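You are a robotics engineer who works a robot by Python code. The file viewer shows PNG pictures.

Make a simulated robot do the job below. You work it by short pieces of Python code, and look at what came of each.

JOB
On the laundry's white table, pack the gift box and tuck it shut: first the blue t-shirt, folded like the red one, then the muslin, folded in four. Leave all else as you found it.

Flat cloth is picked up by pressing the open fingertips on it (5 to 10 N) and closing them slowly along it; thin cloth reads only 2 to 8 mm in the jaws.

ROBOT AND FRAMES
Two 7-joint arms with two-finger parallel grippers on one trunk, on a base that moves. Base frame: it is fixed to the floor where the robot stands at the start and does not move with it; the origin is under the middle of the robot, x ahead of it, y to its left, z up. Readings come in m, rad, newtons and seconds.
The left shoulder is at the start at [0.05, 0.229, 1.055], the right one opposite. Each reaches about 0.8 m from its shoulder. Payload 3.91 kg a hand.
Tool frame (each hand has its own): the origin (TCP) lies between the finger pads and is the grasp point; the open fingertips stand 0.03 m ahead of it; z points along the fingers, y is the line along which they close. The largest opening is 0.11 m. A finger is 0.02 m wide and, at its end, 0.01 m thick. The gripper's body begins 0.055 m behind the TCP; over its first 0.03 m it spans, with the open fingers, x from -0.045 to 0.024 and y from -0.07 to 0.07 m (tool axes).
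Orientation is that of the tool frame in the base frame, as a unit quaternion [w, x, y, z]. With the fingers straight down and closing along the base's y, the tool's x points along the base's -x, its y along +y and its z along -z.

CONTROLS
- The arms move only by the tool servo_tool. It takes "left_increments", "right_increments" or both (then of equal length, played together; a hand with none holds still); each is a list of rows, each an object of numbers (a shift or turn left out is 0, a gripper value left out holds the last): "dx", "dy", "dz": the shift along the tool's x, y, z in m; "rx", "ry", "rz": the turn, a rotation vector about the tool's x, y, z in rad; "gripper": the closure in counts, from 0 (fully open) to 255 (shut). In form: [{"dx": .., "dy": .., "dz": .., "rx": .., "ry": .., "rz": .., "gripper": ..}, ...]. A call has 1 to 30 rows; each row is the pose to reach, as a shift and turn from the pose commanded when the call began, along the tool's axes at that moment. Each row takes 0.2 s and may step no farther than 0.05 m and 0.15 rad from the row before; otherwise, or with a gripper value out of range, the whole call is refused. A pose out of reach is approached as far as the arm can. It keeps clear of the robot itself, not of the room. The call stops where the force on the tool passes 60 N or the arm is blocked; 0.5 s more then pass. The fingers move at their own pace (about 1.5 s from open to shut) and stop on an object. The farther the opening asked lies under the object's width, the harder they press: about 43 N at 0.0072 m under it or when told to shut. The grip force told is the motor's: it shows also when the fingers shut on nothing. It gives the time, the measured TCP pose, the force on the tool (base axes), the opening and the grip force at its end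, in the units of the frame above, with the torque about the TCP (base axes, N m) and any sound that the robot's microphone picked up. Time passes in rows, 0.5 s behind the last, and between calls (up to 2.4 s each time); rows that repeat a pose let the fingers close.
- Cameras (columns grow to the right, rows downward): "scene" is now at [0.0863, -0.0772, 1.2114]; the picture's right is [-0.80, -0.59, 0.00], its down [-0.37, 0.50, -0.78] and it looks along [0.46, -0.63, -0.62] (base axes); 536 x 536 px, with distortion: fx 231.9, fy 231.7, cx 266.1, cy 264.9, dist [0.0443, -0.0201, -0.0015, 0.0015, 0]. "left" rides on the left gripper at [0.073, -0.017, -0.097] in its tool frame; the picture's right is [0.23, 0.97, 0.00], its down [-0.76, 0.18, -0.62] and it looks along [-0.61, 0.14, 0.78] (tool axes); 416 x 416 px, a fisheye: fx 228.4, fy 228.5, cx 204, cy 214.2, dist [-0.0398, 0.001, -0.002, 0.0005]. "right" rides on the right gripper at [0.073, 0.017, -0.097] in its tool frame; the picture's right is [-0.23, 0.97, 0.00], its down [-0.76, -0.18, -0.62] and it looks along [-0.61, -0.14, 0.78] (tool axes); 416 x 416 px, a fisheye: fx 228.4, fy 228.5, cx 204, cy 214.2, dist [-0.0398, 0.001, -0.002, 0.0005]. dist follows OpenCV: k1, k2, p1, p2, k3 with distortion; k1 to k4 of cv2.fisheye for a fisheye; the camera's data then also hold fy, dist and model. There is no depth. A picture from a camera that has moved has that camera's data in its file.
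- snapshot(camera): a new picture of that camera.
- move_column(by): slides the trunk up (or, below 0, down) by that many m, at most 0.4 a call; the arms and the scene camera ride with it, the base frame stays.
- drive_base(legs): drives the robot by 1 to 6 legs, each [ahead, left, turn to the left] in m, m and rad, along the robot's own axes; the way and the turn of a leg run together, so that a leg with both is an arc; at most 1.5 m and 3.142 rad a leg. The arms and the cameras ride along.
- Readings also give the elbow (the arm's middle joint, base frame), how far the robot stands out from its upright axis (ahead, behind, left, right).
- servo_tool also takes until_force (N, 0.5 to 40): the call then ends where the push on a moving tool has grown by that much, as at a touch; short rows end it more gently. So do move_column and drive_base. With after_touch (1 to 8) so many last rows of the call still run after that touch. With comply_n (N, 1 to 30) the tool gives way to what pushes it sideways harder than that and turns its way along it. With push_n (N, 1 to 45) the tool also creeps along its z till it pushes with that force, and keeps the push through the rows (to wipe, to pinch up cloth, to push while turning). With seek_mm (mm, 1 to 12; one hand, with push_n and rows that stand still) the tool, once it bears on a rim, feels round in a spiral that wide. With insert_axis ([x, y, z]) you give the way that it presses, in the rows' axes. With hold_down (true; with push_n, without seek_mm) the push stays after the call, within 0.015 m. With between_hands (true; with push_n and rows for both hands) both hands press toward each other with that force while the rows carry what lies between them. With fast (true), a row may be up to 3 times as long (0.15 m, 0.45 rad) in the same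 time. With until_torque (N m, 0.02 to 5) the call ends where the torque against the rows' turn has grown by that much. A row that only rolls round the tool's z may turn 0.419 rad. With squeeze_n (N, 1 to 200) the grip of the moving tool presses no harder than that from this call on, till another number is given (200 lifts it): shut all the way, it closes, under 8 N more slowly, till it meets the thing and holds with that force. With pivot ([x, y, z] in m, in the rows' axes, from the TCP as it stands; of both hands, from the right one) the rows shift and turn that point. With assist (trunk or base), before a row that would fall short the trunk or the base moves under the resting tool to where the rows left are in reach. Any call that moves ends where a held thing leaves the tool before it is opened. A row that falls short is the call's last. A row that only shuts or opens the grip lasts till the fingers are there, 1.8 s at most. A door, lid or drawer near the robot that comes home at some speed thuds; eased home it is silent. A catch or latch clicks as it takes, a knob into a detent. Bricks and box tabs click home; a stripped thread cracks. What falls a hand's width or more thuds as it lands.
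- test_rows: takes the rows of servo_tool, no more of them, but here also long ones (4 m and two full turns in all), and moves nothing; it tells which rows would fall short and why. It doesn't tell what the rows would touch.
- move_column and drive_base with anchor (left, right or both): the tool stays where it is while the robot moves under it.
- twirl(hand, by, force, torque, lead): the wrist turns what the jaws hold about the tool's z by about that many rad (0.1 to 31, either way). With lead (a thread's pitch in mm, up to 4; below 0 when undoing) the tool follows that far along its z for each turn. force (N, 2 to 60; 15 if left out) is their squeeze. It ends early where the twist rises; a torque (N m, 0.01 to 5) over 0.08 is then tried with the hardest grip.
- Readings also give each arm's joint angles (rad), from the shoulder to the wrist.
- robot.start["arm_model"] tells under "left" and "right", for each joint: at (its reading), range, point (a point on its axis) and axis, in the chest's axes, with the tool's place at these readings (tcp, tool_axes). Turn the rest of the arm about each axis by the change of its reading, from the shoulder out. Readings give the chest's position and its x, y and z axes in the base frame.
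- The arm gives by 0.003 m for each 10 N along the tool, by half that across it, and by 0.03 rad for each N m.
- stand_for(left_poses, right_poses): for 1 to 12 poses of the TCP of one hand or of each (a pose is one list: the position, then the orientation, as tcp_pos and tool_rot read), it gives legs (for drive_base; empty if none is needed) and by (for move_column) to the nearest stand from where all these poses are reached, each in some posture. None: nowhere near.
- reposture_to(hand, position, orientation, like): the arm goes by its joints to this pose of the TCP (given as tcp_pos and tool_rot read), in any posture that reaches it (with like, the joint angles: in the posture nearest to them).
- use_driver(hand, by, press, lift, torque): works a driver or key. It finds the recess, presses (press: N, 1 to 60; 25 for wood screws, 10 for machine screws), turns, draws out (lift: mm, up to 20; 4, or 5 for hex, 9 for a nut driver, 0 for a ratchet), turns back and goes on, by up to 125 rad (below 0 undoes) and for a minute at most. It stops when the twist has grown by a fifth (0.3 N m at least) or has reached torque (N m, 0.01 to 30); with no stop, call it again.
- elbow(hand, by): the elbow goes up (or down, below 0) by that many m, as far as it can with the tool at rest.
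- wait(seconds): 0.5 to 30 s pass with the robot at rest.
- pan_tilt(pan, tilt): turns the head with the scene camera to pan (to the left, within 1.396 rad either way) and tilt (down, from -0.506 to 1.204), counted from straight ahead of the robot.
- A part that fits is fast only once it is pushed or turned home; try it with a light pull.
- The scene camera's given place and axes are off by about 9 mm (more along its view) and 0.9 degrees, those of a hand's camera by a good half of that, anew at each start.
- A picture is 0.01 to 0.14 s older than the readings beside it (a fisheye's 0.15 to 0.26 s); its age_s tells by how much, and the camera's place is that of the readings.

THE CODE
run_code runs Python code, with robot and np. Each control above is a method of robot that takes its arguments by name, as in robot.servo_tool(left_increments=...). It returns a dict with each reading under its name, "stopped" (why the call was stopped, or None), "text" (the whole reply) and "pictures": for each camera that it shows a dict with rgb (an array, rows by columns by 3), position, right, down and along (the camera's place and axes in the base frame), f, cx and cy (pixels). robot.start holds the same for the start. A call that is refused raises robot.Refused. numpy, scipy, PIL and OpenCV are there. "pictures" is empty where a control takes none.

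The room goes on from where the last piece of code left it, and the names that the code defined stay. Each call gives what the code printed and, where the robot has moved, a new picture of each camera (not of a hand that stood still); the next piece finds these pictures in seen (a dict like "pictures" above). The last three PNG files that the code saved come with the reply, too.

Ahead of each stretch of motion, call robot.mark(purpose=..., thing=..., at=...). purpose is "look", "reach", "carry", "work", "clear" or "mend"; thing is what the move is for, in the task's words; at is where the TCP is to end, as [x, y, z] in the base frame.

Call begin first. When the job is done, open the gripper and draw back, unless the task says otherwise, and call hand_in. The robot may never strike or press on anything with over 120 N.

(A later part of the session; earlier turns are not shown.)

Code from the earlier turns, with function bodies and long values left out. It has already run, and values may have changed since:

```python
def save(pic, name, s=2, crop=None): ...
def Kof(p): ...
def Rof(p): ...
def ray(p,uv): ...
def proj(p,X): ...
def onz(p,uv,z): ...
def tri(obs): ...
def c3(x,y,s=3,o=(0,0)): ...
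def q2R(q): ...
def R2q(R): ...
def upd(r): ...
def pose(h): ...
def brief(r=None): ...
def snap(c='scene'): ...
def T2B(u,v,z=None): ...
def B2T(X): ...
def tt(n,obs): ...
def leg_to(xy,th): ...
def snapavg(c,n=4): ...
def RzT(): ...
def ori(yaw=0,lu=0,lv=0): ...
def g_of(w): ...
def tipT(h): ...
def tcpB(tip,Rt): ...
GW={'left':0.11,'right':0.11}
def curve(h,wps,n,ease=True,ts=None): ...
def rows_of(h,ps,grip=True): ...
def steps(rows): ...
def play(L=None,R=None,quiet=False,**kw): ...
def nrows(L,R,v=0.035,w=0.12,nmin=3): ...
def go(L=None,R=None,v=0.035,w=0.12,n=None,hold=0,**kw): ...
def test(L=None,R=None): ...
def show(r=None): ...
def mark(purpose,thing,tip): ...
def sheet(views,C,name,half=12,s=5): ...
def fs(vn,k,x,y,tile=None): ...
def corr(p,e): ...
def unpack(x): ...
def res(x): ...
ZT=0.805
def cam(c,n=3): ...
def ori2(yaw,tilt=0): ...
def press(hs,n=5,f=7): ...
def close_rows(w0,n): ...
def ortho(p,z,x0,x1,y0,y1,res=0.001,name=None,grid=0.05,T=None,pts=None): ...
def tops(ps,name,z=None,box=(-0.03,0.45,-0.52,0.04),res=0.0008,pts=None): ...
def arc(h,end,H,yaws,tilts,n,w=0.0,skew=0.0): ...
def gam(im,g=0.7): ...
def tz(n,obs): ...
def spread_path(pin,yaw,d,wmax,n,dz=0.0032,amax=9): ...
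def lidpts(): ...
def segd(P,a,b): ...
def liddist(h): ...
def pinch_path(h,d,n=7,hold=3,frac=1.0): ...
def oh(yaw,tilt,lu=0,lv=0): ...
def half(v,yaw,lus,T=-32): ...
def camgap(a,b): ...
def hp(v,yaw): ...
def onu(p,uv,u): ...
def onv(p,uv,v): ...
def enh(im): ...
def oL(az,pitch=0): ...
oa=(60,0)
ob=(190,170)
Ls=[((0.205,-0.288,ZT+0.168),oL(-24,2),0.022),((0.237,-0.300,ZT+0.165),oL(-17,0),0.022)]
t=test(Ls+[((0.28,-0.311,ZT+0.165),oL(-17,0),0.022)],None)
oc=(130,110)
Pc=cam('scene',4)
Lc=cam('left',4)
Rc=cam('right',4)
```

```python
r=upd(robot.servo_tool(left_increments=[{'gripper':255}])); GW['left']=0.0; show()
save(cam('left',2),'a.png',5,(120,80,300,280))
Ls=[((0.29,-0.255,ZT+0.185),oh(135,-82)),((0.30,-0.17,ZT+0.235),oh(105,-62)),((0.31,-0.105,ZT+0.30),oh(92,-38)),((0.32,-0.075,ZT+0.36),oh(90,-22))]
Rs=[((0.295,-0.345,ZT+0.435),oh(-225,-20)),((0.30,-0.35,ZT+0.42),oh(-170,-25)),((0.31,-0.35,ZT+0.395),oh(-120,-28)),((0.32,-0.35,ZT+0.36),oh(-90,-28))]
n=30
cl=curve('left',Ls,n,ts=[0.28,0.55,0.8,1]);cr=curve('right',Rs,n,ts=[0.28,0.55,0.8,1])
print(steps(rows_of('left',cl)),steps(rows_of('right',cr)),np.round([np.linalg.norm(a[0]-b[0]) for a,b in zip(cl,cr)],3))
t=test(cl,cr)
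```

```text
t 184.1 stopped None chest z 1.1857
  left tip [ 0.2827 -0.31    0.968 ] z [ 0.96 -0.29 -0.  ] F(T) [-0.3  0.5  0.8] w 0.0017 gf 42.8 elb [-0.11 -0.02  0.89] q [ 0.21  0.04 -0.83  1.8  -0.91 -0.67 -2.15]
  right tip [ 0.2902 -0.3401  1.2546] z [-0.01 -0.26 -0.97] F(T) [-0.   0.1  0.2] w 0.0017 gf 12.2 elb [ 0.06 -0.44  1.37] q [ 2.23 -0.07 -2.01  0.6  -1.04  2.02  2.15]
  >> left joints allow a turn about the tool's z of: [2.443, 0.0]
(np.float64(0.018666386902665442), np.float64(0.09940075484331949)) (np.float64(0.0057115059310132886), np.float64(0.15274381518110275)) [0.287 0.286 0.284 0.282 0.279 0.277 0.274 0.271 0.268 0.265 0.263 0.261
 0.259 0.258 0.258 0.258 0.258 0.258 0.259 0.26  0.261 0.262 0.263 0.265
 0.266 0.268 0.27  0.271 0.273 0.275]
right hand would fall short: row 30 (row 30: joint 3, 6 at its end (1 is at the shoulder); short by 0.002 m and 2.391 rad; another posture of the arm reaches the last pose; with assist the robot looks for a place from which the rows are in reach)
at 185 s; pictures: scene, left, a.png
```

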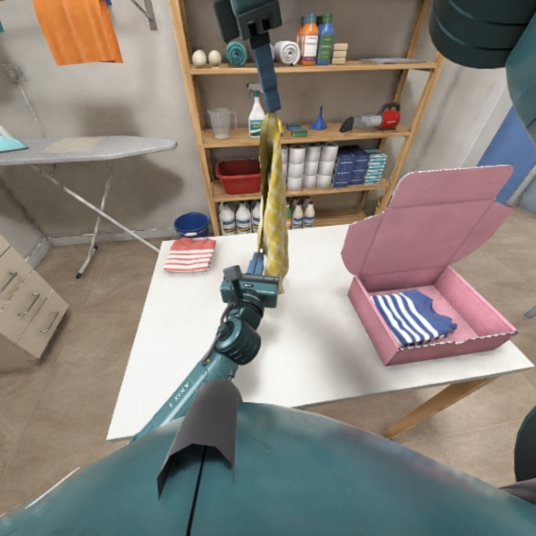

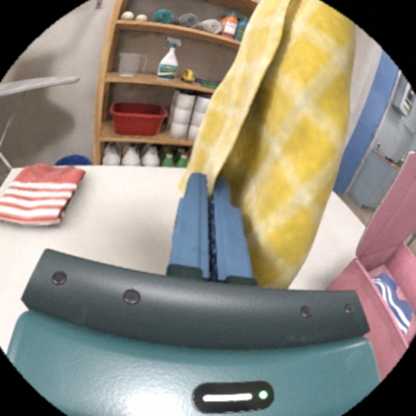

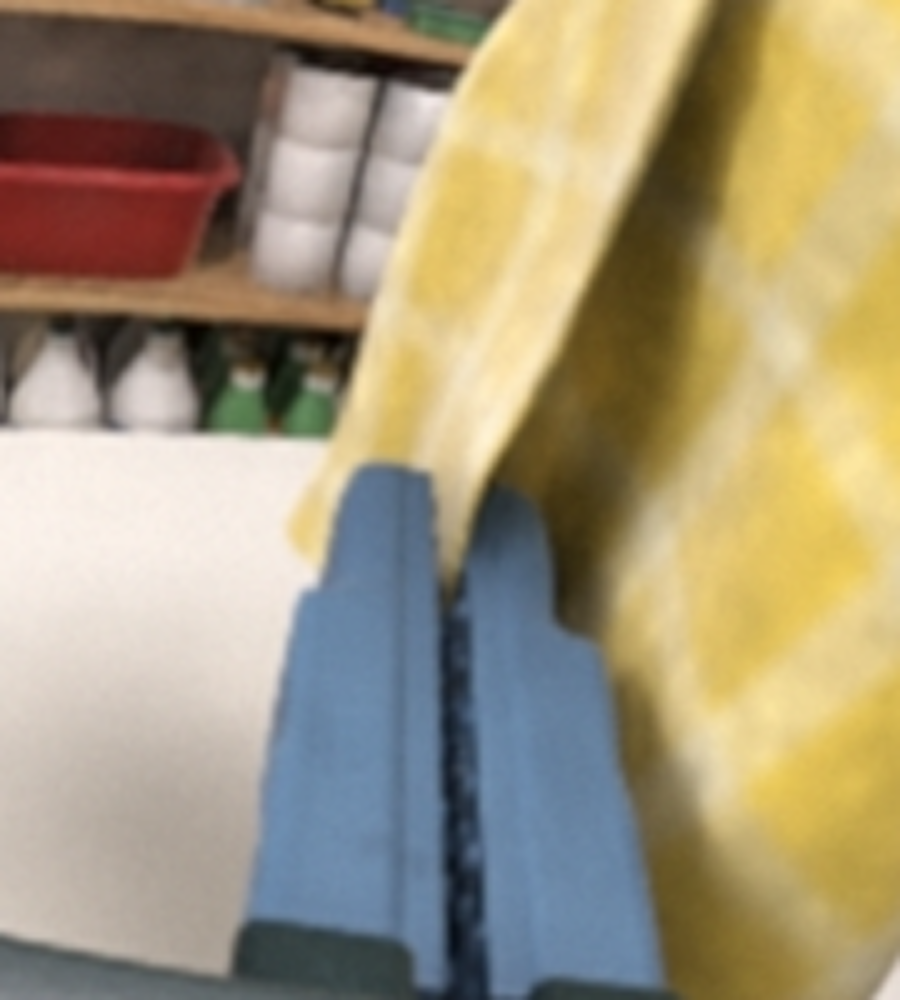

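```python
n=32
cl=curve('left',Ls,n,ts=[0.28,0.55,0.8,1]);cr=curve('right',Rs,n,ts=[0.28,0.55,0.8,1])
mark("work","spread the muslin",(0.32,-0.075,ZT+0.36))
r=play(cl[:16],cr[:16],quiet=True)
if not r['stopped']:
    t=test(cl[16:],cr[16:])
    if 'every row' in t['text']: play(cl[16:],cr[16:])
Pc=cam('scene',4);Lc=cam('left',2);Rc=cam('right',2)
save(Pc,'a.png',4,(80,80,380,360)); save(np.hstack([Lc['rgb'],Rc['rgb']]),'c.png',1.7)
```

```text
every row is in reach
t 192.8 stopped None chest z 1.186
  left tip [ 0.3196 -0.0753  1.1648] z [-0.   -0.37 -0.93] F(T) [ 0.5  0.1 -0.3] w 0.0017 gf 43.3 elb [0.04 0.11 1.35] q [ 2.25  0.47 -2.29  1.07 -0.52  1.44 -1.21]
  right tip [ 0.3202 -0.3499  1.1655] z [ 0.01  0.47 -0.88] F(T) [-0.1  0.4  0.2] w 0.0017 gf 12.6 elb [ 0.08 -0.61  1.27] q [ 1.88  0.49 -1.53  1.1  -1.02  1.54 -0.88]
  >> left joints allow a turn about the tool's z of: [1.92, -4.189]
  >> right joints allow a turn about the tool's z of: [4.189, -2.094]
at 193 s; pictures: scene, right, left, a.png, c.png
```

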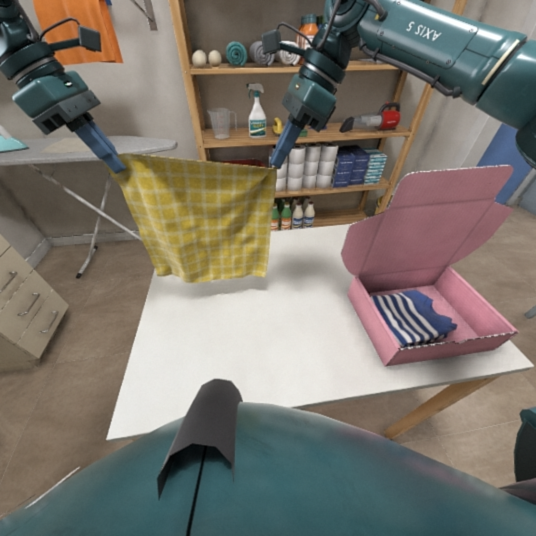

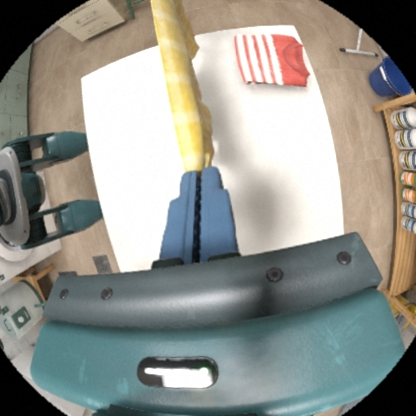

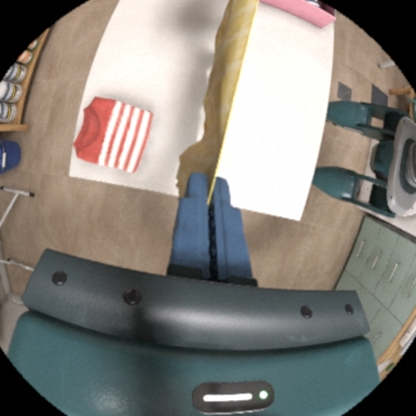

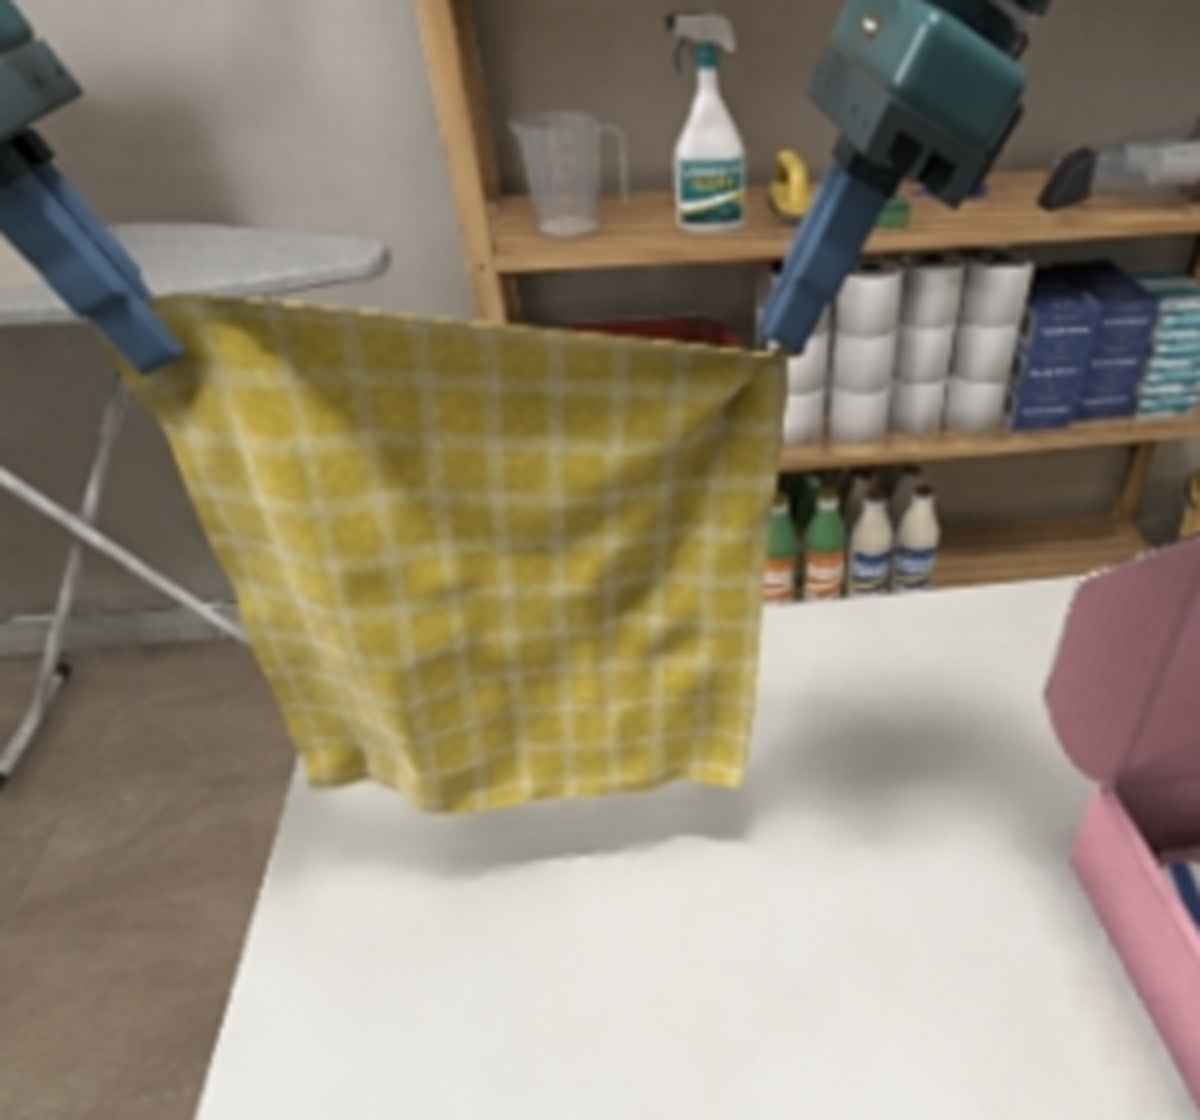

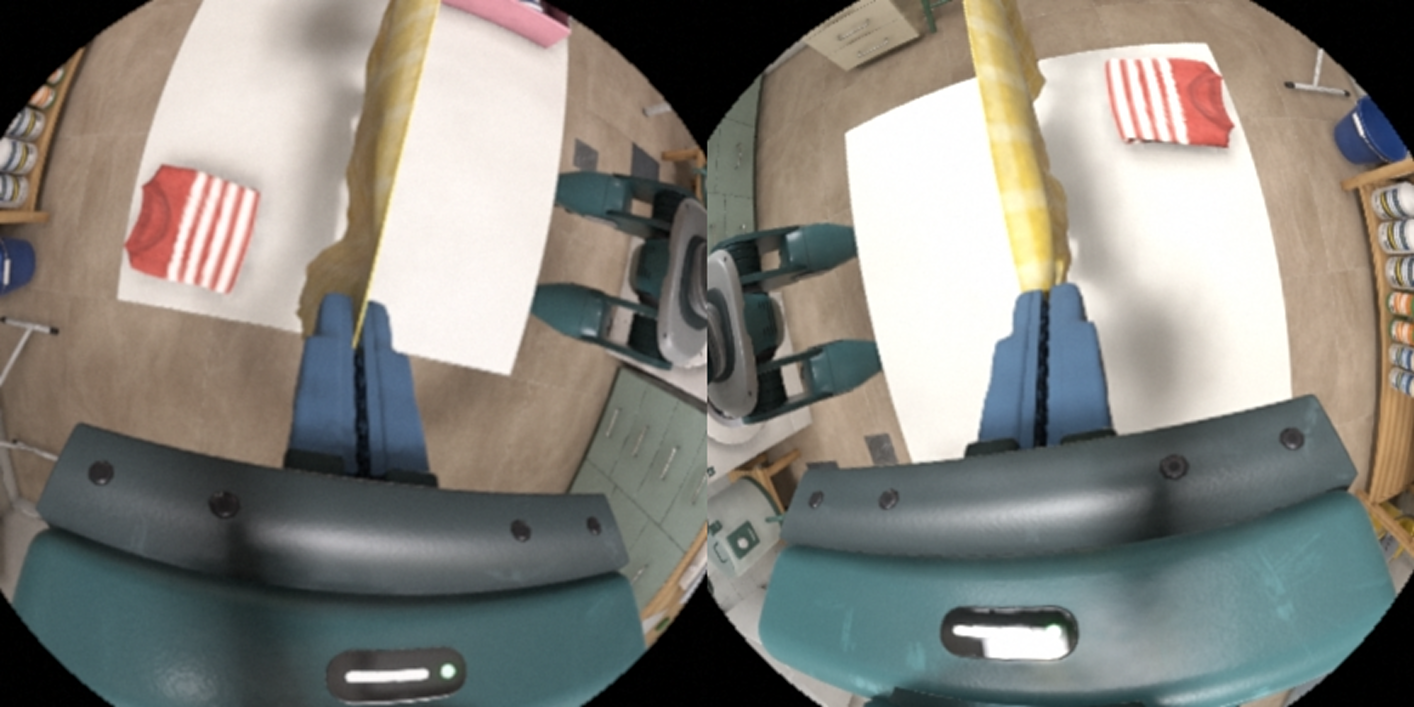

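```python
o6=(80,80)
for nm,q,u in (('TL edge',(190,295),0.32),('TR edge',(770,352),0.32),('left side',(118,372),0.325),('right side',(787,385),0.32),('BL',(308,787),0.33),('B2',(435,812),0.305),('Bm',(600,795),0.31),('BR',(741,787),0.32)):
    print(nm,onu(Pc,c3(*q,4,o6),u)-[0,0,ZT])
print(B2T(Pc['position']))
```

```text
TL edge [ 0.32   -0.0962  0.391 ]
TR edge [ 0.32   -0.3437  0.354 ]
left side [ 0.325  -0.0524  0.3593]
right side [ 0.32   -0.3525  0.3376]
BL [ 0.33   -0.0456  0.0895]
B2 [ 0.305 -0.125  0.079]
Bm [ 0.31   -0.2306  0.0722]
BR [ 0.32   -0.3278  0.0538]
[-0.126  -0.2637  1.3337]
at 193 s; pictures: none, as the robot has not moved
```

```python
mark("work","lay the muslin down",(0.09,-0.35,ZT+0.09))
Rs=[((0.318,-0.35,ZT+0.318),oh(-90,-28,-5)),((0.285,-0.35,ZT+0.285),oh(-90,-28,-10)),((0.19,-0.35,ZT+0.19),oh(-90,-28,-12)),((0.09,-0.35,ZT+0.092),oh(-90,-28,-8))]
Ls=[((0.318,-0.075,ZT+0.287),oh(90,-15,-5)),((0.287,-0.075,ZT+0.254),oh(90,-15,-10)),((0.196,-0.075,ZT+0.16),oh(90,-15,-12)),((0.10,-0.075,ZT+0.064),oh(90,-15,-8))]
n=24;ts=[0.17,0.32,0.66,1]
cl=curve('left',Ls,n,ts=ts);cr=curve('right',Rs,n,ts=ts)
print(steps(rows_of('left',cl)),np.round([np.linalg.norm(a[0]-b[0]) for a,b in zip(cl,cr)],3))
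t=test(cl,cr)
if 'every row' in t['text']: play(cl,cr)
Pc=cam('scene',4);Lc=cam('left',2);Rc=cam('right',2)
tops([Pc],'a.png',z=ZT+0.003,res=0.0005,box=(0.0,0.42,-0.42,0.02),pts=[tipT('left')[0],tipT('right')[0]]); save(np.hstack([Lc['rgb'],Rc['rgb']]),'c.png',1.7)
```

```text
(np.float64(0.021529709705427995), np.float64(0.034321073700516985)) [0.275 0.275 0.276 0.276 0.277 0.277 0.277 0.277 0.277 0.277 0.277 0.277
 0.277 0.277 0.277 0.277 0.277 0.277 0.277 0.277 0.277 0.277 0.277 0.277]
every row is in reach
t 198.7 stopped None chest z 1.1872
  left tip [ 0.1015 -0.0739  0.8693] z [ 0.14 -0.26 -0.96] F(T) [ 0.6  0.3 -0.1] w 0.0017 gf 43.4 elb [-0.03  0.24  1.2 ] q [ 1.73  1.06 -2.18  2.3  -1.92  0.88 -0.28]
  right tip [ 0.0887 -0.3513  0.8982] z [ 0.12  0.47 -0.88] F(T) [0.  0.4 0.1] w 0.0017 gf 12.3 elb [-0.02 -0.73  1.17] q [ 1.48  1.02 -1.87  2.34 -1.89  0.83 -0.24]
  >> left joints allow a turn about the tool's z of: [2.793, -3.316]
  >> right joints allow a turn about the tool's z of: [3.316, -2.967]
at 199 s; pictures: scene, right, left, a.png, c.png
```

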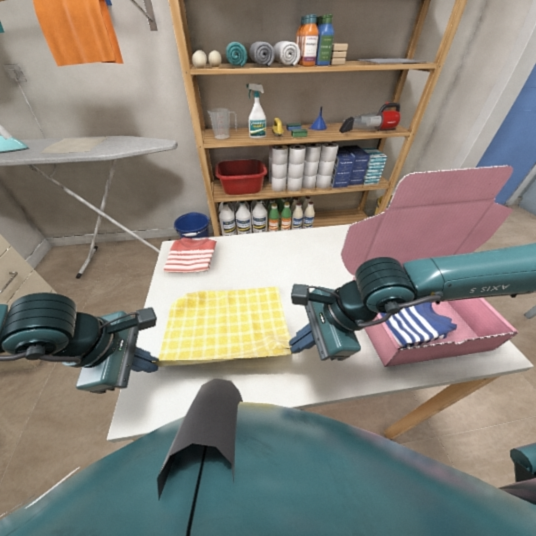

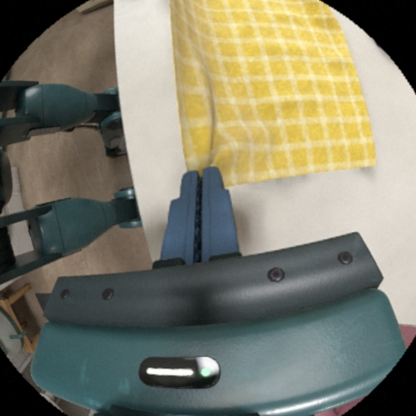

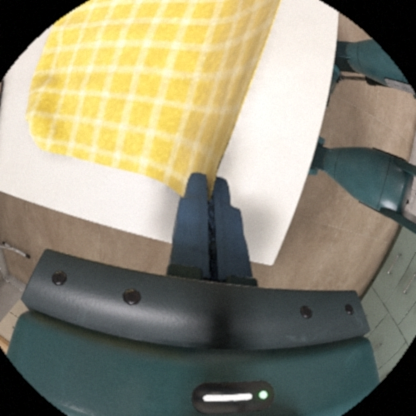

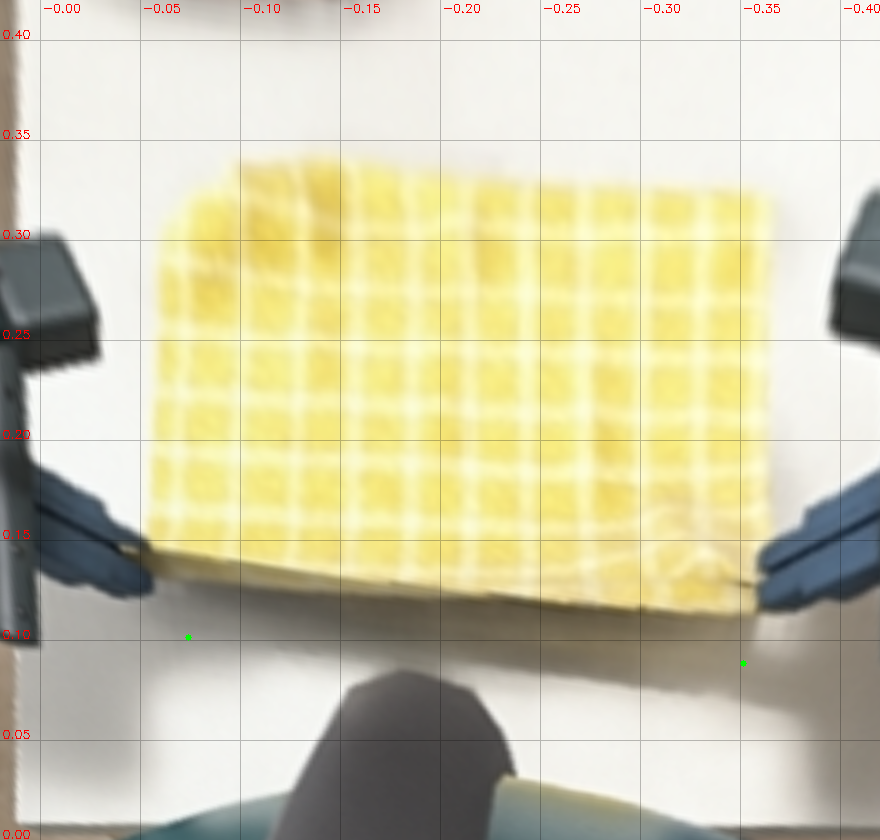

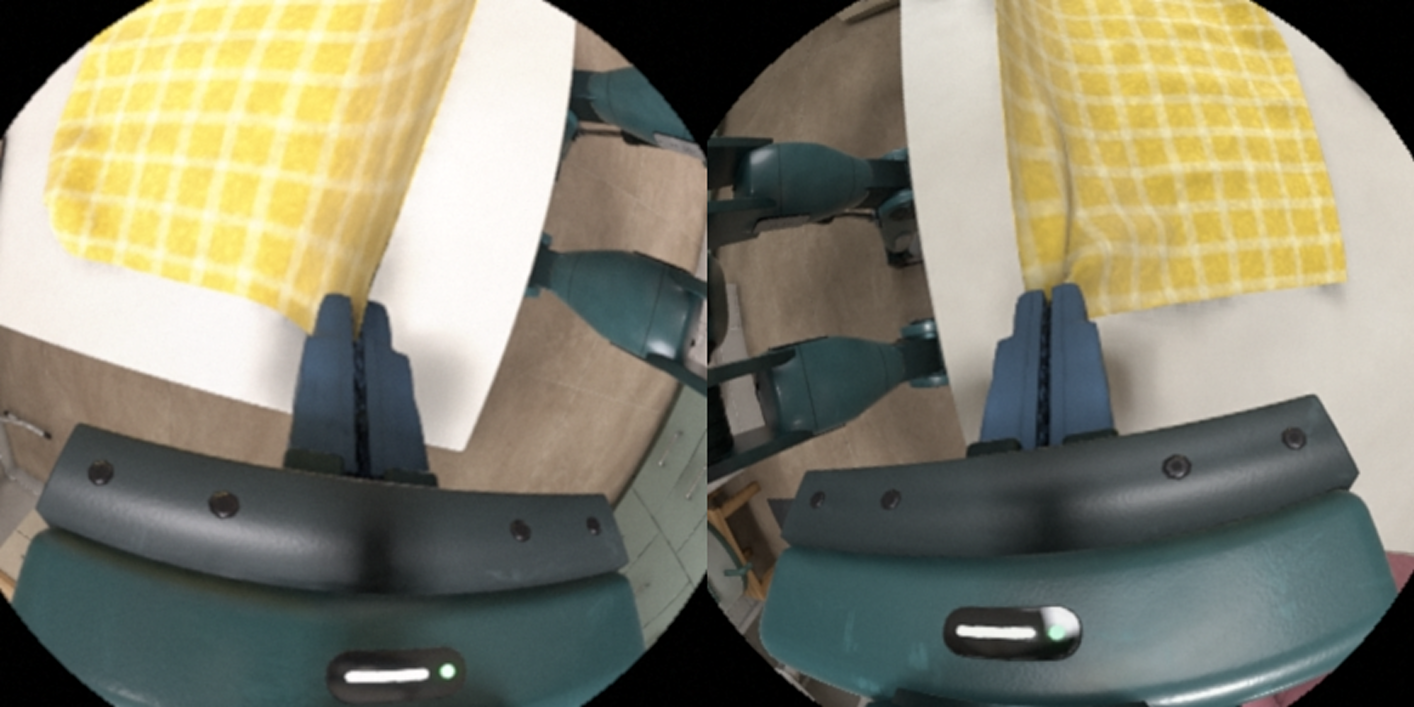

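```python
show()
ps=cam('scene',6); pl=cam('left',4); pr=cam('right',4)
save(ps,'s.png',2)
tops([ps],'t.png',z=ZT+0.003,box=(0.0,0.45,-0.45,0.03),res=0.0006)
save(pl,'l.png',2)
import inspect
```

```text
t 198.7 stopped None chest z 1.1872
  left tip [ 0.1015 -0.0739  0.8693] z [ 0.14 -0.26 -0.96] F(T) [ 0.6  0.3 -0.1] w 0.0017 gf 43.4 elb [-0.03  0.24  1.2 ] q [ 1.73  1.06 -2.18  2.3  -1.92  0.88 -0.28]
  right tip [ 0.0887 -0.3513  0.8982] z [ 0.12  0.47 -0.88] F(T) [0.  0.4 0.1] w 0.0017 gf 12.3 elb [-0.02 -0.73  1.17] q [ 1.48  1.02 -1.87  2.34 -1.89  0.83 -0.24]
  >> left joints allow a turn about the tool's z of: [2.793, -3.316]
  >> right joints allow a turn about the tool's z of: [3.316, -2.967]
at 199 s; pictures: s.png, t.png, l.png
```

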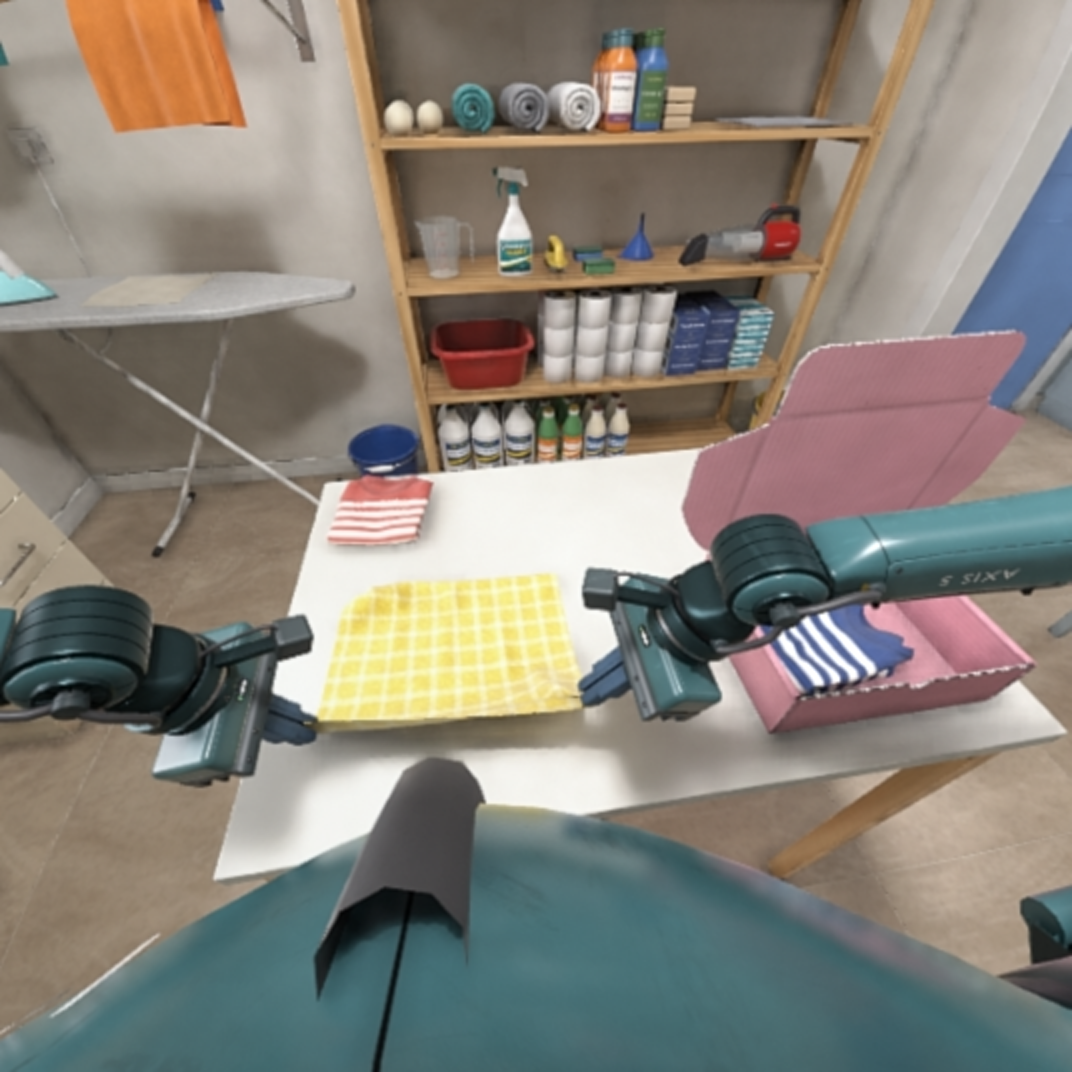

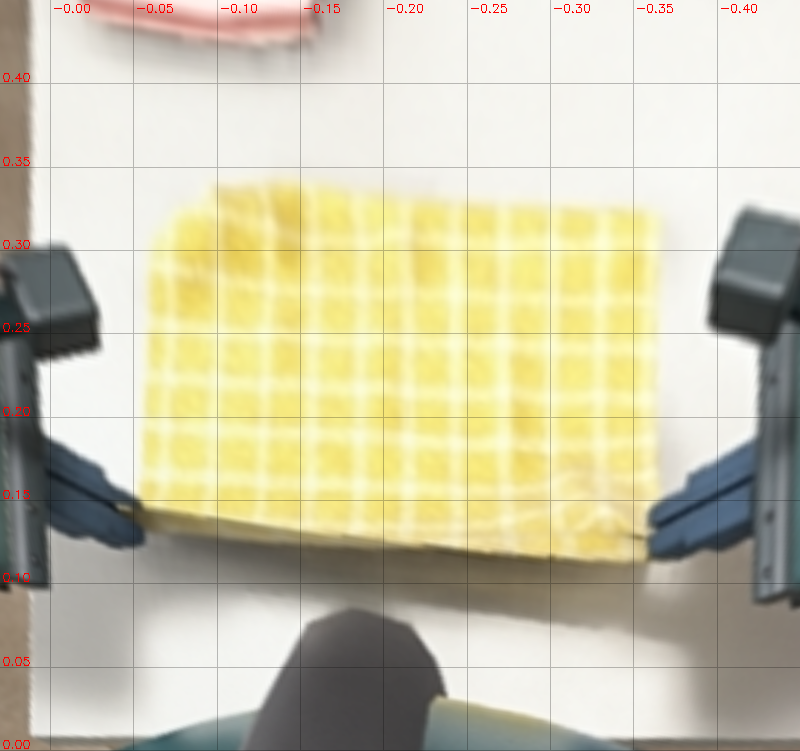

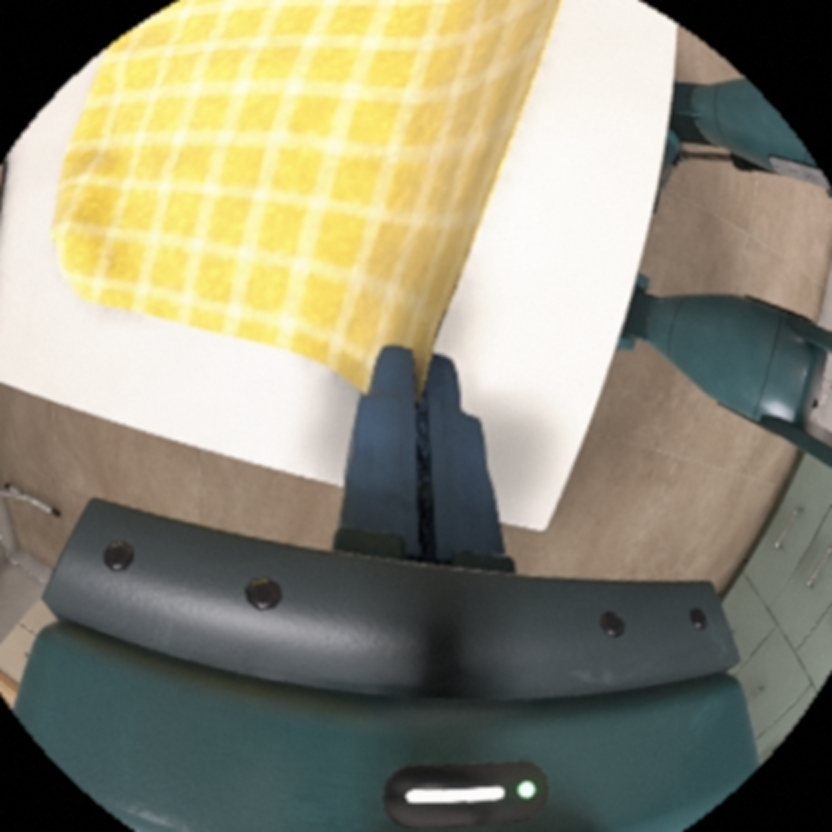

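```python
ps=cam('scene',12); pl=cam('left',10); pr=cam('right',10)
save(ps,'s.png',10,crop=(155,275,235,335))
save(pl,'l.png',8,crop=(10,50,120,180))
save(pr,'r.png',2)
```

```text
at 199 s; pictures: s.png, l.png, r.png
```

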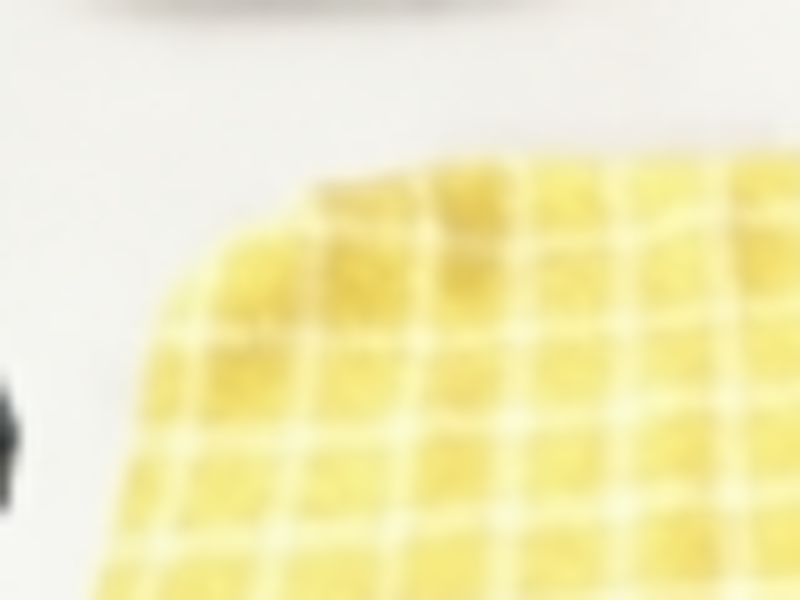

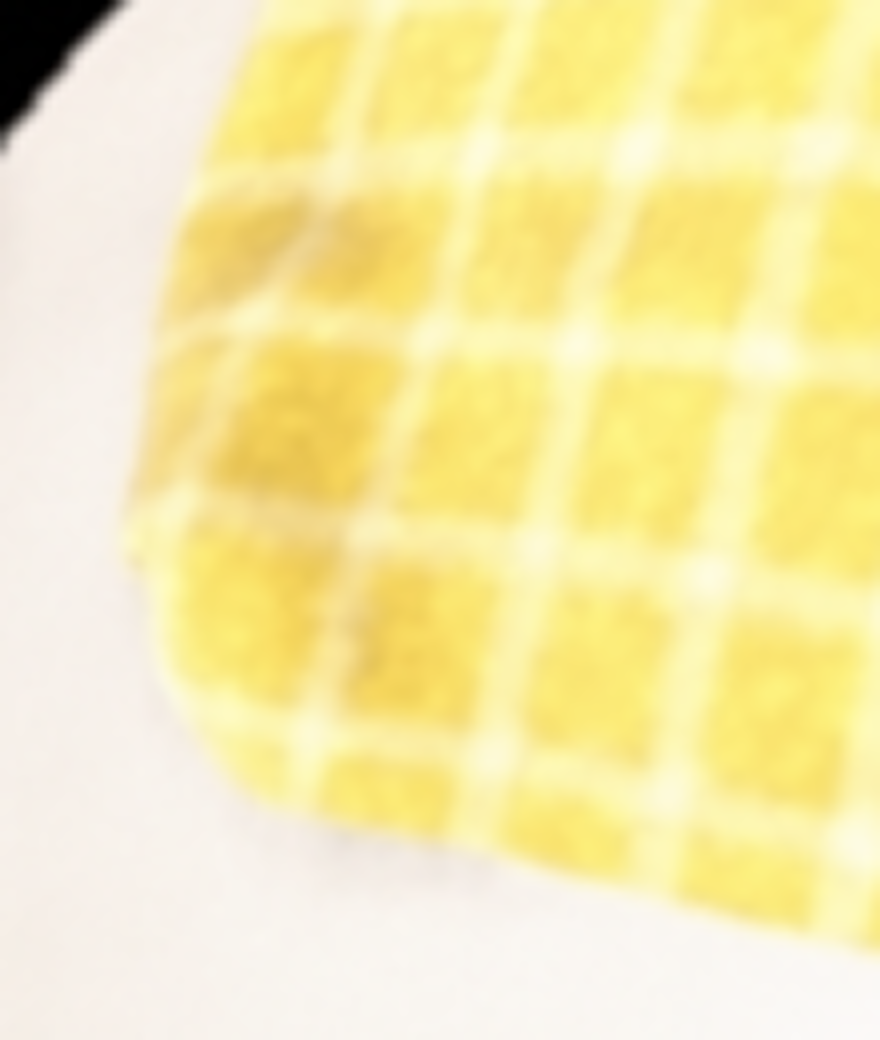

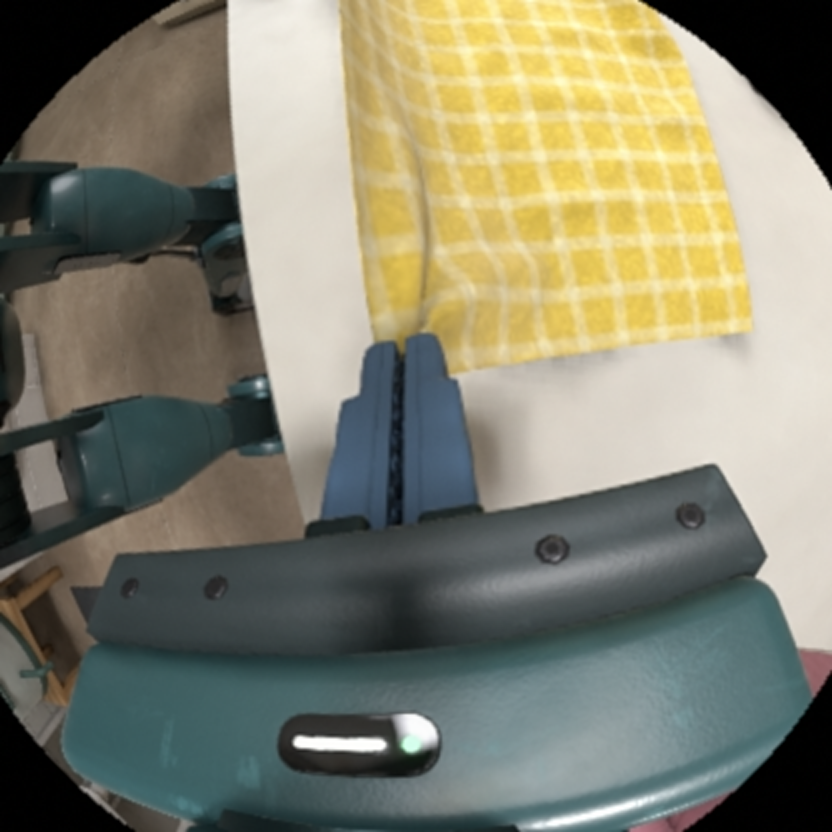

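```python
L=[((0.095,-0.074,0.945),oh(90,-15,0))]
R=[((0.083,-0.351,0.972),oh(-90,-28,0))]
t=test(L,R)
if 'every row' in t['text']:
    mark('mend','muslin',L[-1][0])
    go(L,R,n=5)
    ps=cam('scene',6); pl=cam('left',4)
    save(ps,'s.png',4,crop=(130,250,340,400))
    tops([ps],'t.png',z=ZT+0.003,box=(0.0,0.45,-0.45,0.03),res=0.0006)
    save(pl,'l.png',2)
```

```text
every row is in reach
t 200.8 stopped None chest z 1.1865
  left tip [ 0.0954 -0.0733  0.9442] z [-0.   -0.26 -0.97] F(T) [ 0.5  0.1 -0.1] w 0.0017 gf 42.9 elb [-0.04  0.24  1.23] q [ 1.92  1.08 -2.07  2.28 -1.46  1.08 -0.44]
  right tip [ 0.0825 -0.3513  0.9716] z [ 0.    0.47 -0.88] F(T) [0.  0.4 0.2] w 0.0017 gf 12.3 elb [-0.02 -0.74  1.2 ] q [ 1.67  1.03 -1.76  2.33 -1.46  0.99 -0.33]
  >> left joints allow a turn about the tool's z of: [2.443, -3.491]
  >> right joints allow a turn about the tool's z of: [3.316, -2.618]
at 201 s; pictures: scene, right, left, s.png, t.png, l.png
```

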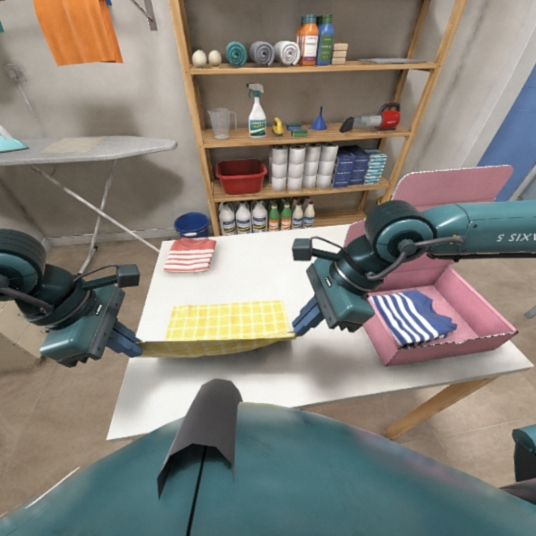

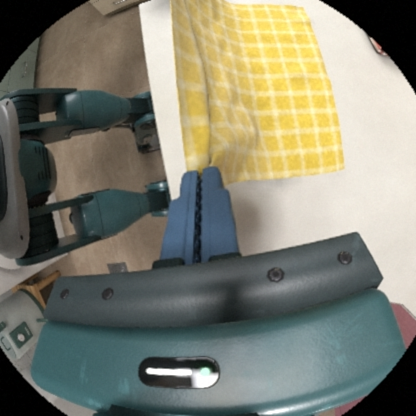

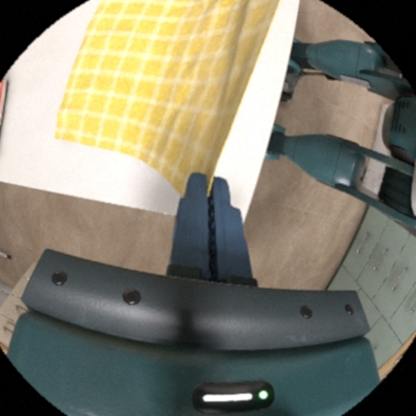

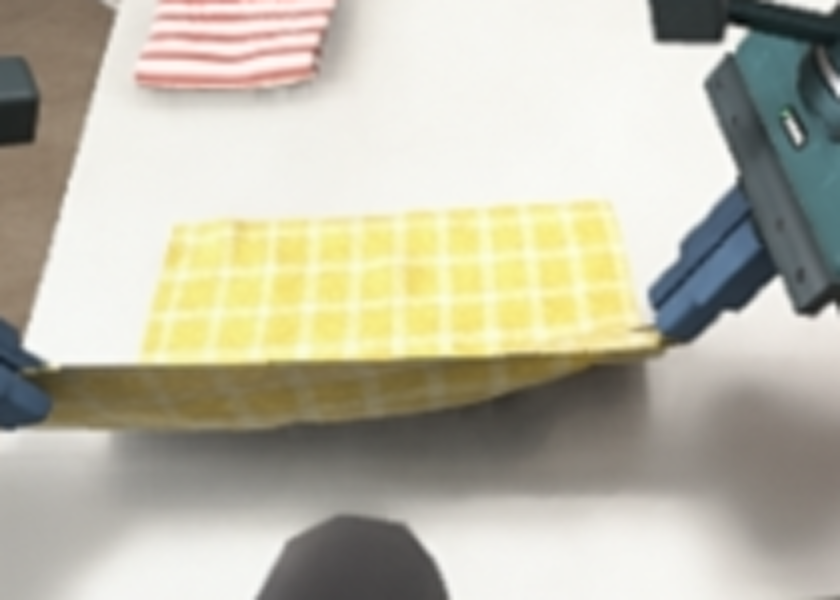

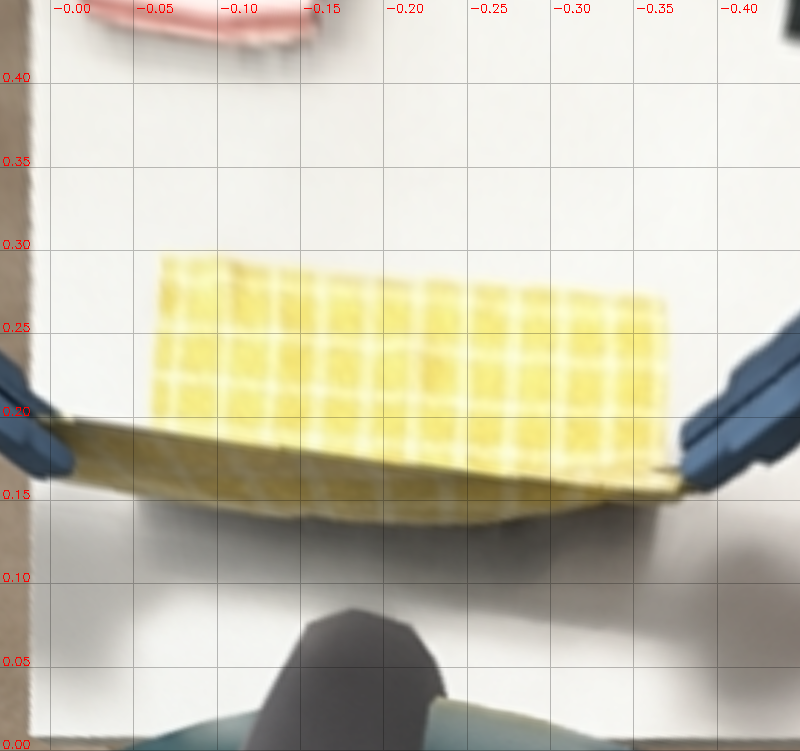

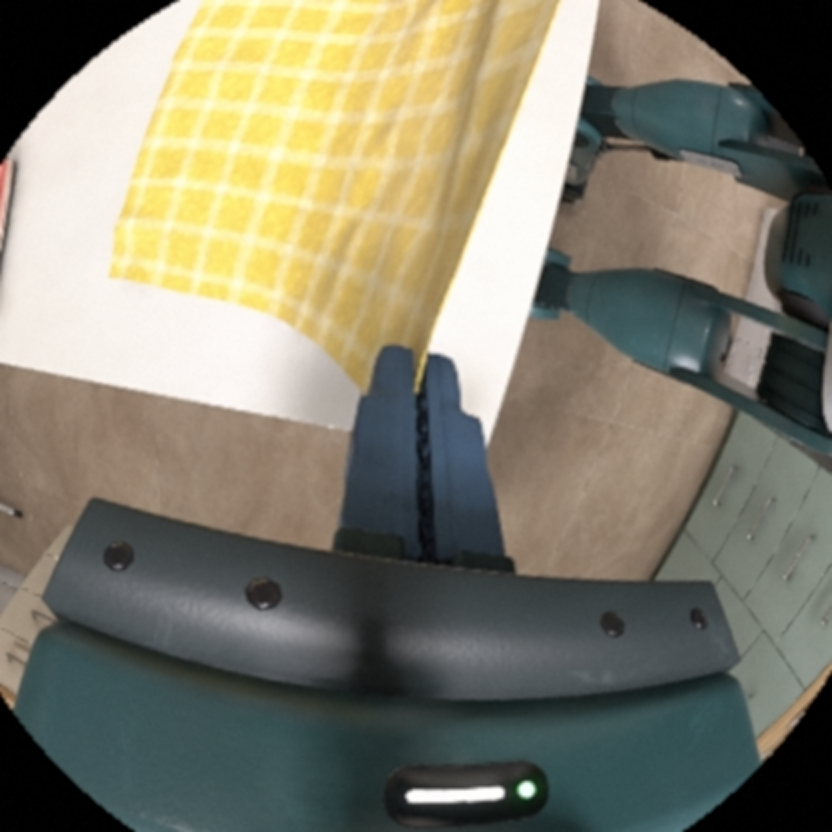

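```python
L=[((0.135,-0.077,0.908),oh(90,-15,10)),((0.195,-0.082,0.872),oh(90,-15,22)),((0.243,-0.086,0.842),oh(90,-15,30))]
R=[((0.125,-0.354,0.930),oh(-90,-18,7)),((0.188,-0.359,0.885),oh(-90,-8,14)),((0.240,-0.363,0.848),oh(-90,-2,18))]
t=test(L,R)
if 'every row' in t['text']:
    mark('work','muslin',L[-1][0])
    n=12
    cl=curve('left',L,n,ts=[1,2,3]); cr=curve('right',R,n,ts=[1,2,3])
    play(cl,cr)
    liddist('right')
    ps=cam('scene',6); pl=cam('left',4); pr=cam('right',4)
    save(ps,'s.png',4,crop=(130,250,340,400))
    tops([ps,pl,pr],'t.png',z=ZT+0.003,box=(0.05,0.35,-0.42,-0.02),res=0.0007)
```

```text
every row is in reach
t 203.6 stopped None chest z 1.1823
  left tip [ 0.2425 -0.0861  0.8416] z [-0.48 -0.26 -0.84] F(T) [ 0.5 -1.2 -0.4] w 0.0017 gf 42.7 elb [0.1  0.09 1.14] q [ 1.47  0.42 -1.98  0.94 -0.89  1.5  -1.12]
  right tip [ 0.24   -0.3629  0.8474] z [-0.31  0.03 -0.95] F(T) [0.  1.3 0.3] w 0.0017 gf 12.3 elb [ 0.1  -0.57  1.15] q [ 1.5   0.35 -1.88  1.18 -1.25  1.43 -0.79]
  >> left joints allow a turn about the tool's z of: [1.92, -4.189]
  >> right joints allow a turn about the tool's z of: [4.014, -2.094]
right forearm axis to lid 0.072 hand axis to lid 0.134
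at 204 s; pictures: scene, right, left, s.png, t.png
```

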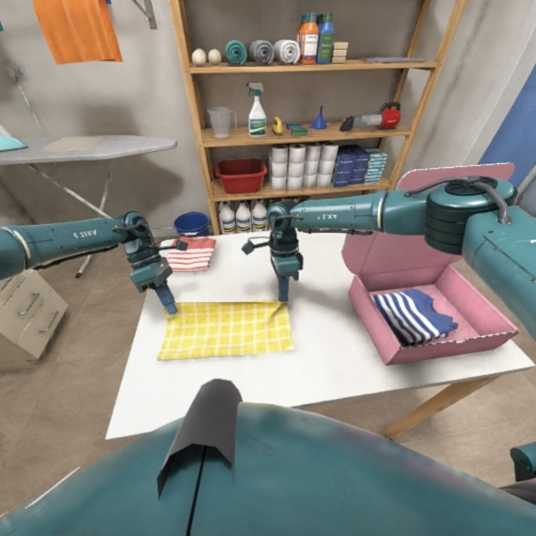

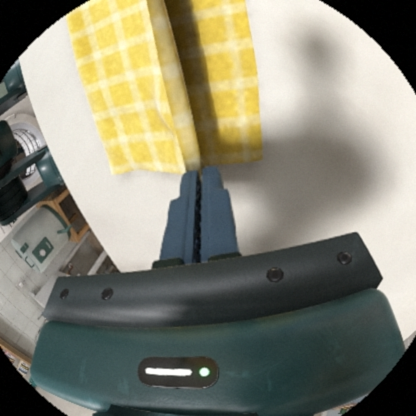

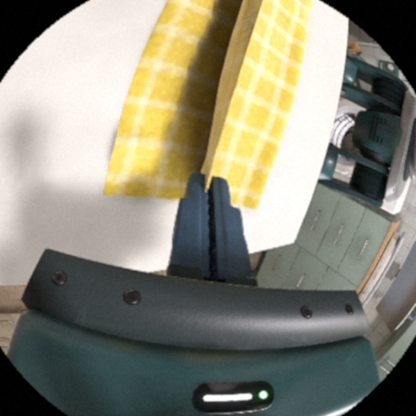

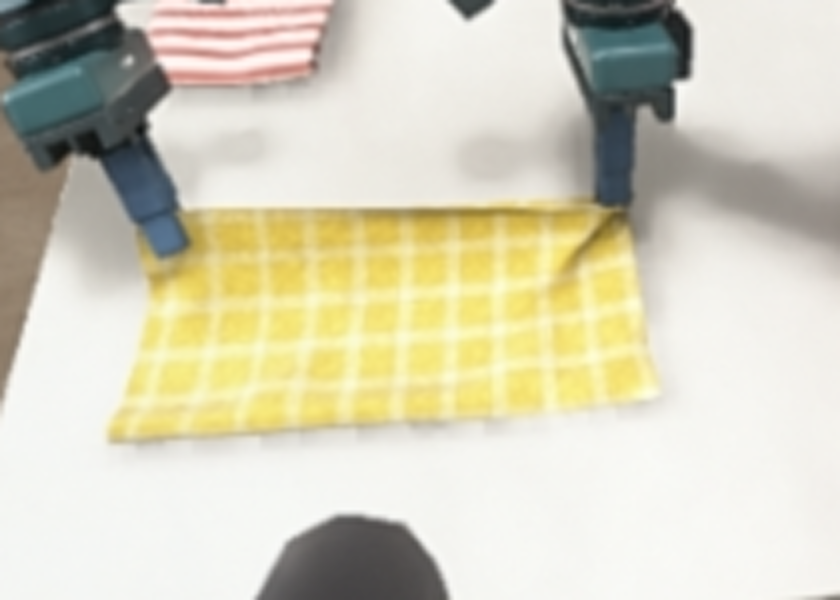

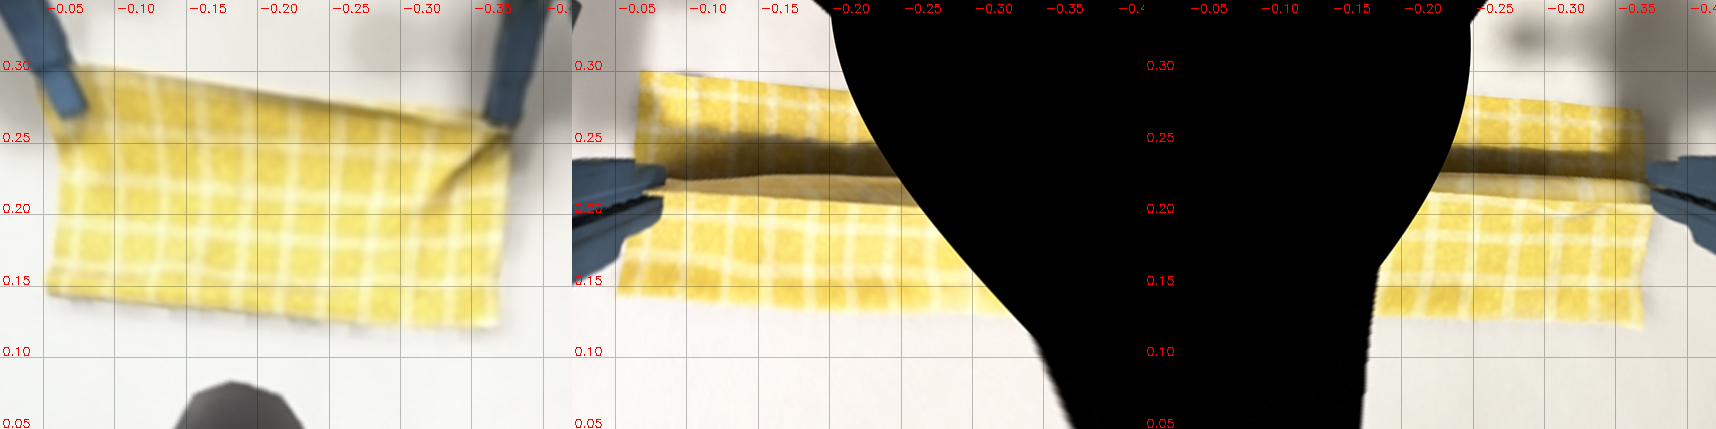

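```python
RL=oh(90,-13,32); RR=oh(-90,-2,22)
L=[((0.264,-0.087,0.820),RL)]
R=[((0.254,-0.3635,0.825),RR)]
L2=[((0.266,-0.087,0.821),RL,0.016),((0.292,-0.083,0.852),oh(90,-10,22),0.016),((0.290,-0.083,0.90),oh(90,-5,5),0.02)]
R2=[((0.256,-0.3635,0.826),RR,0.016),((0.278,-0.362,0.853),oh(-90,0,15),0.016),((0.270,-0.355,0.90),oh(-90,0,0),0.02)]
t=test(L+L2,R+R2)
if 'every row' in t['text']:
    mark('work','muslin',L[-1][0])
    go(L,R,n=3)
    liddist('right')
    ps=cam('scene',6); pl=cam('left',4); pr=cam('right',4)
    save(ps,'s.png',4,crop=(130,250,340,400))
    tops([ps,pl,pr],'t.png',z=ZT+0.003,box=(0.05,0.35,-0.42,-0.02),res=0.0007)
```

```text
every row is in reach
t 204.6 stopped None chest z 1.1823
  left tip [ 0.2644 -0.0868  0.8207] z [-0.52 -0.22 -0.83] F(T) [ 0.3 -1.4 -0.5] w 0.0017 gf 42.7 elb [0.11 0.03 1.11] q [ 1.37  0.22 -1.99  0.53 -0.89  1.64 -1.27]
  right tip [ 0.2536 -0.3637  0.8254] z [-0.38  0.04 -0.93] F(T) [0.2 1.6 0.2] w 0.0017 gf 12.7 elb [ 0.11 -0.54  1.13] q [ 1.42  0.25 -1.87  0.94 -1.22  1.5  -0.93]
  >> left joints allow a turn about the tool's z of: [1.745, -4.363]
  >> right joints allow a turn about the tool's z of: [4.014, -2.094]
right forearm axis to lid 0.062 hand axis to lid 0.136
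at 205 s; pictures: scene, right, left, s.png, t.png
```

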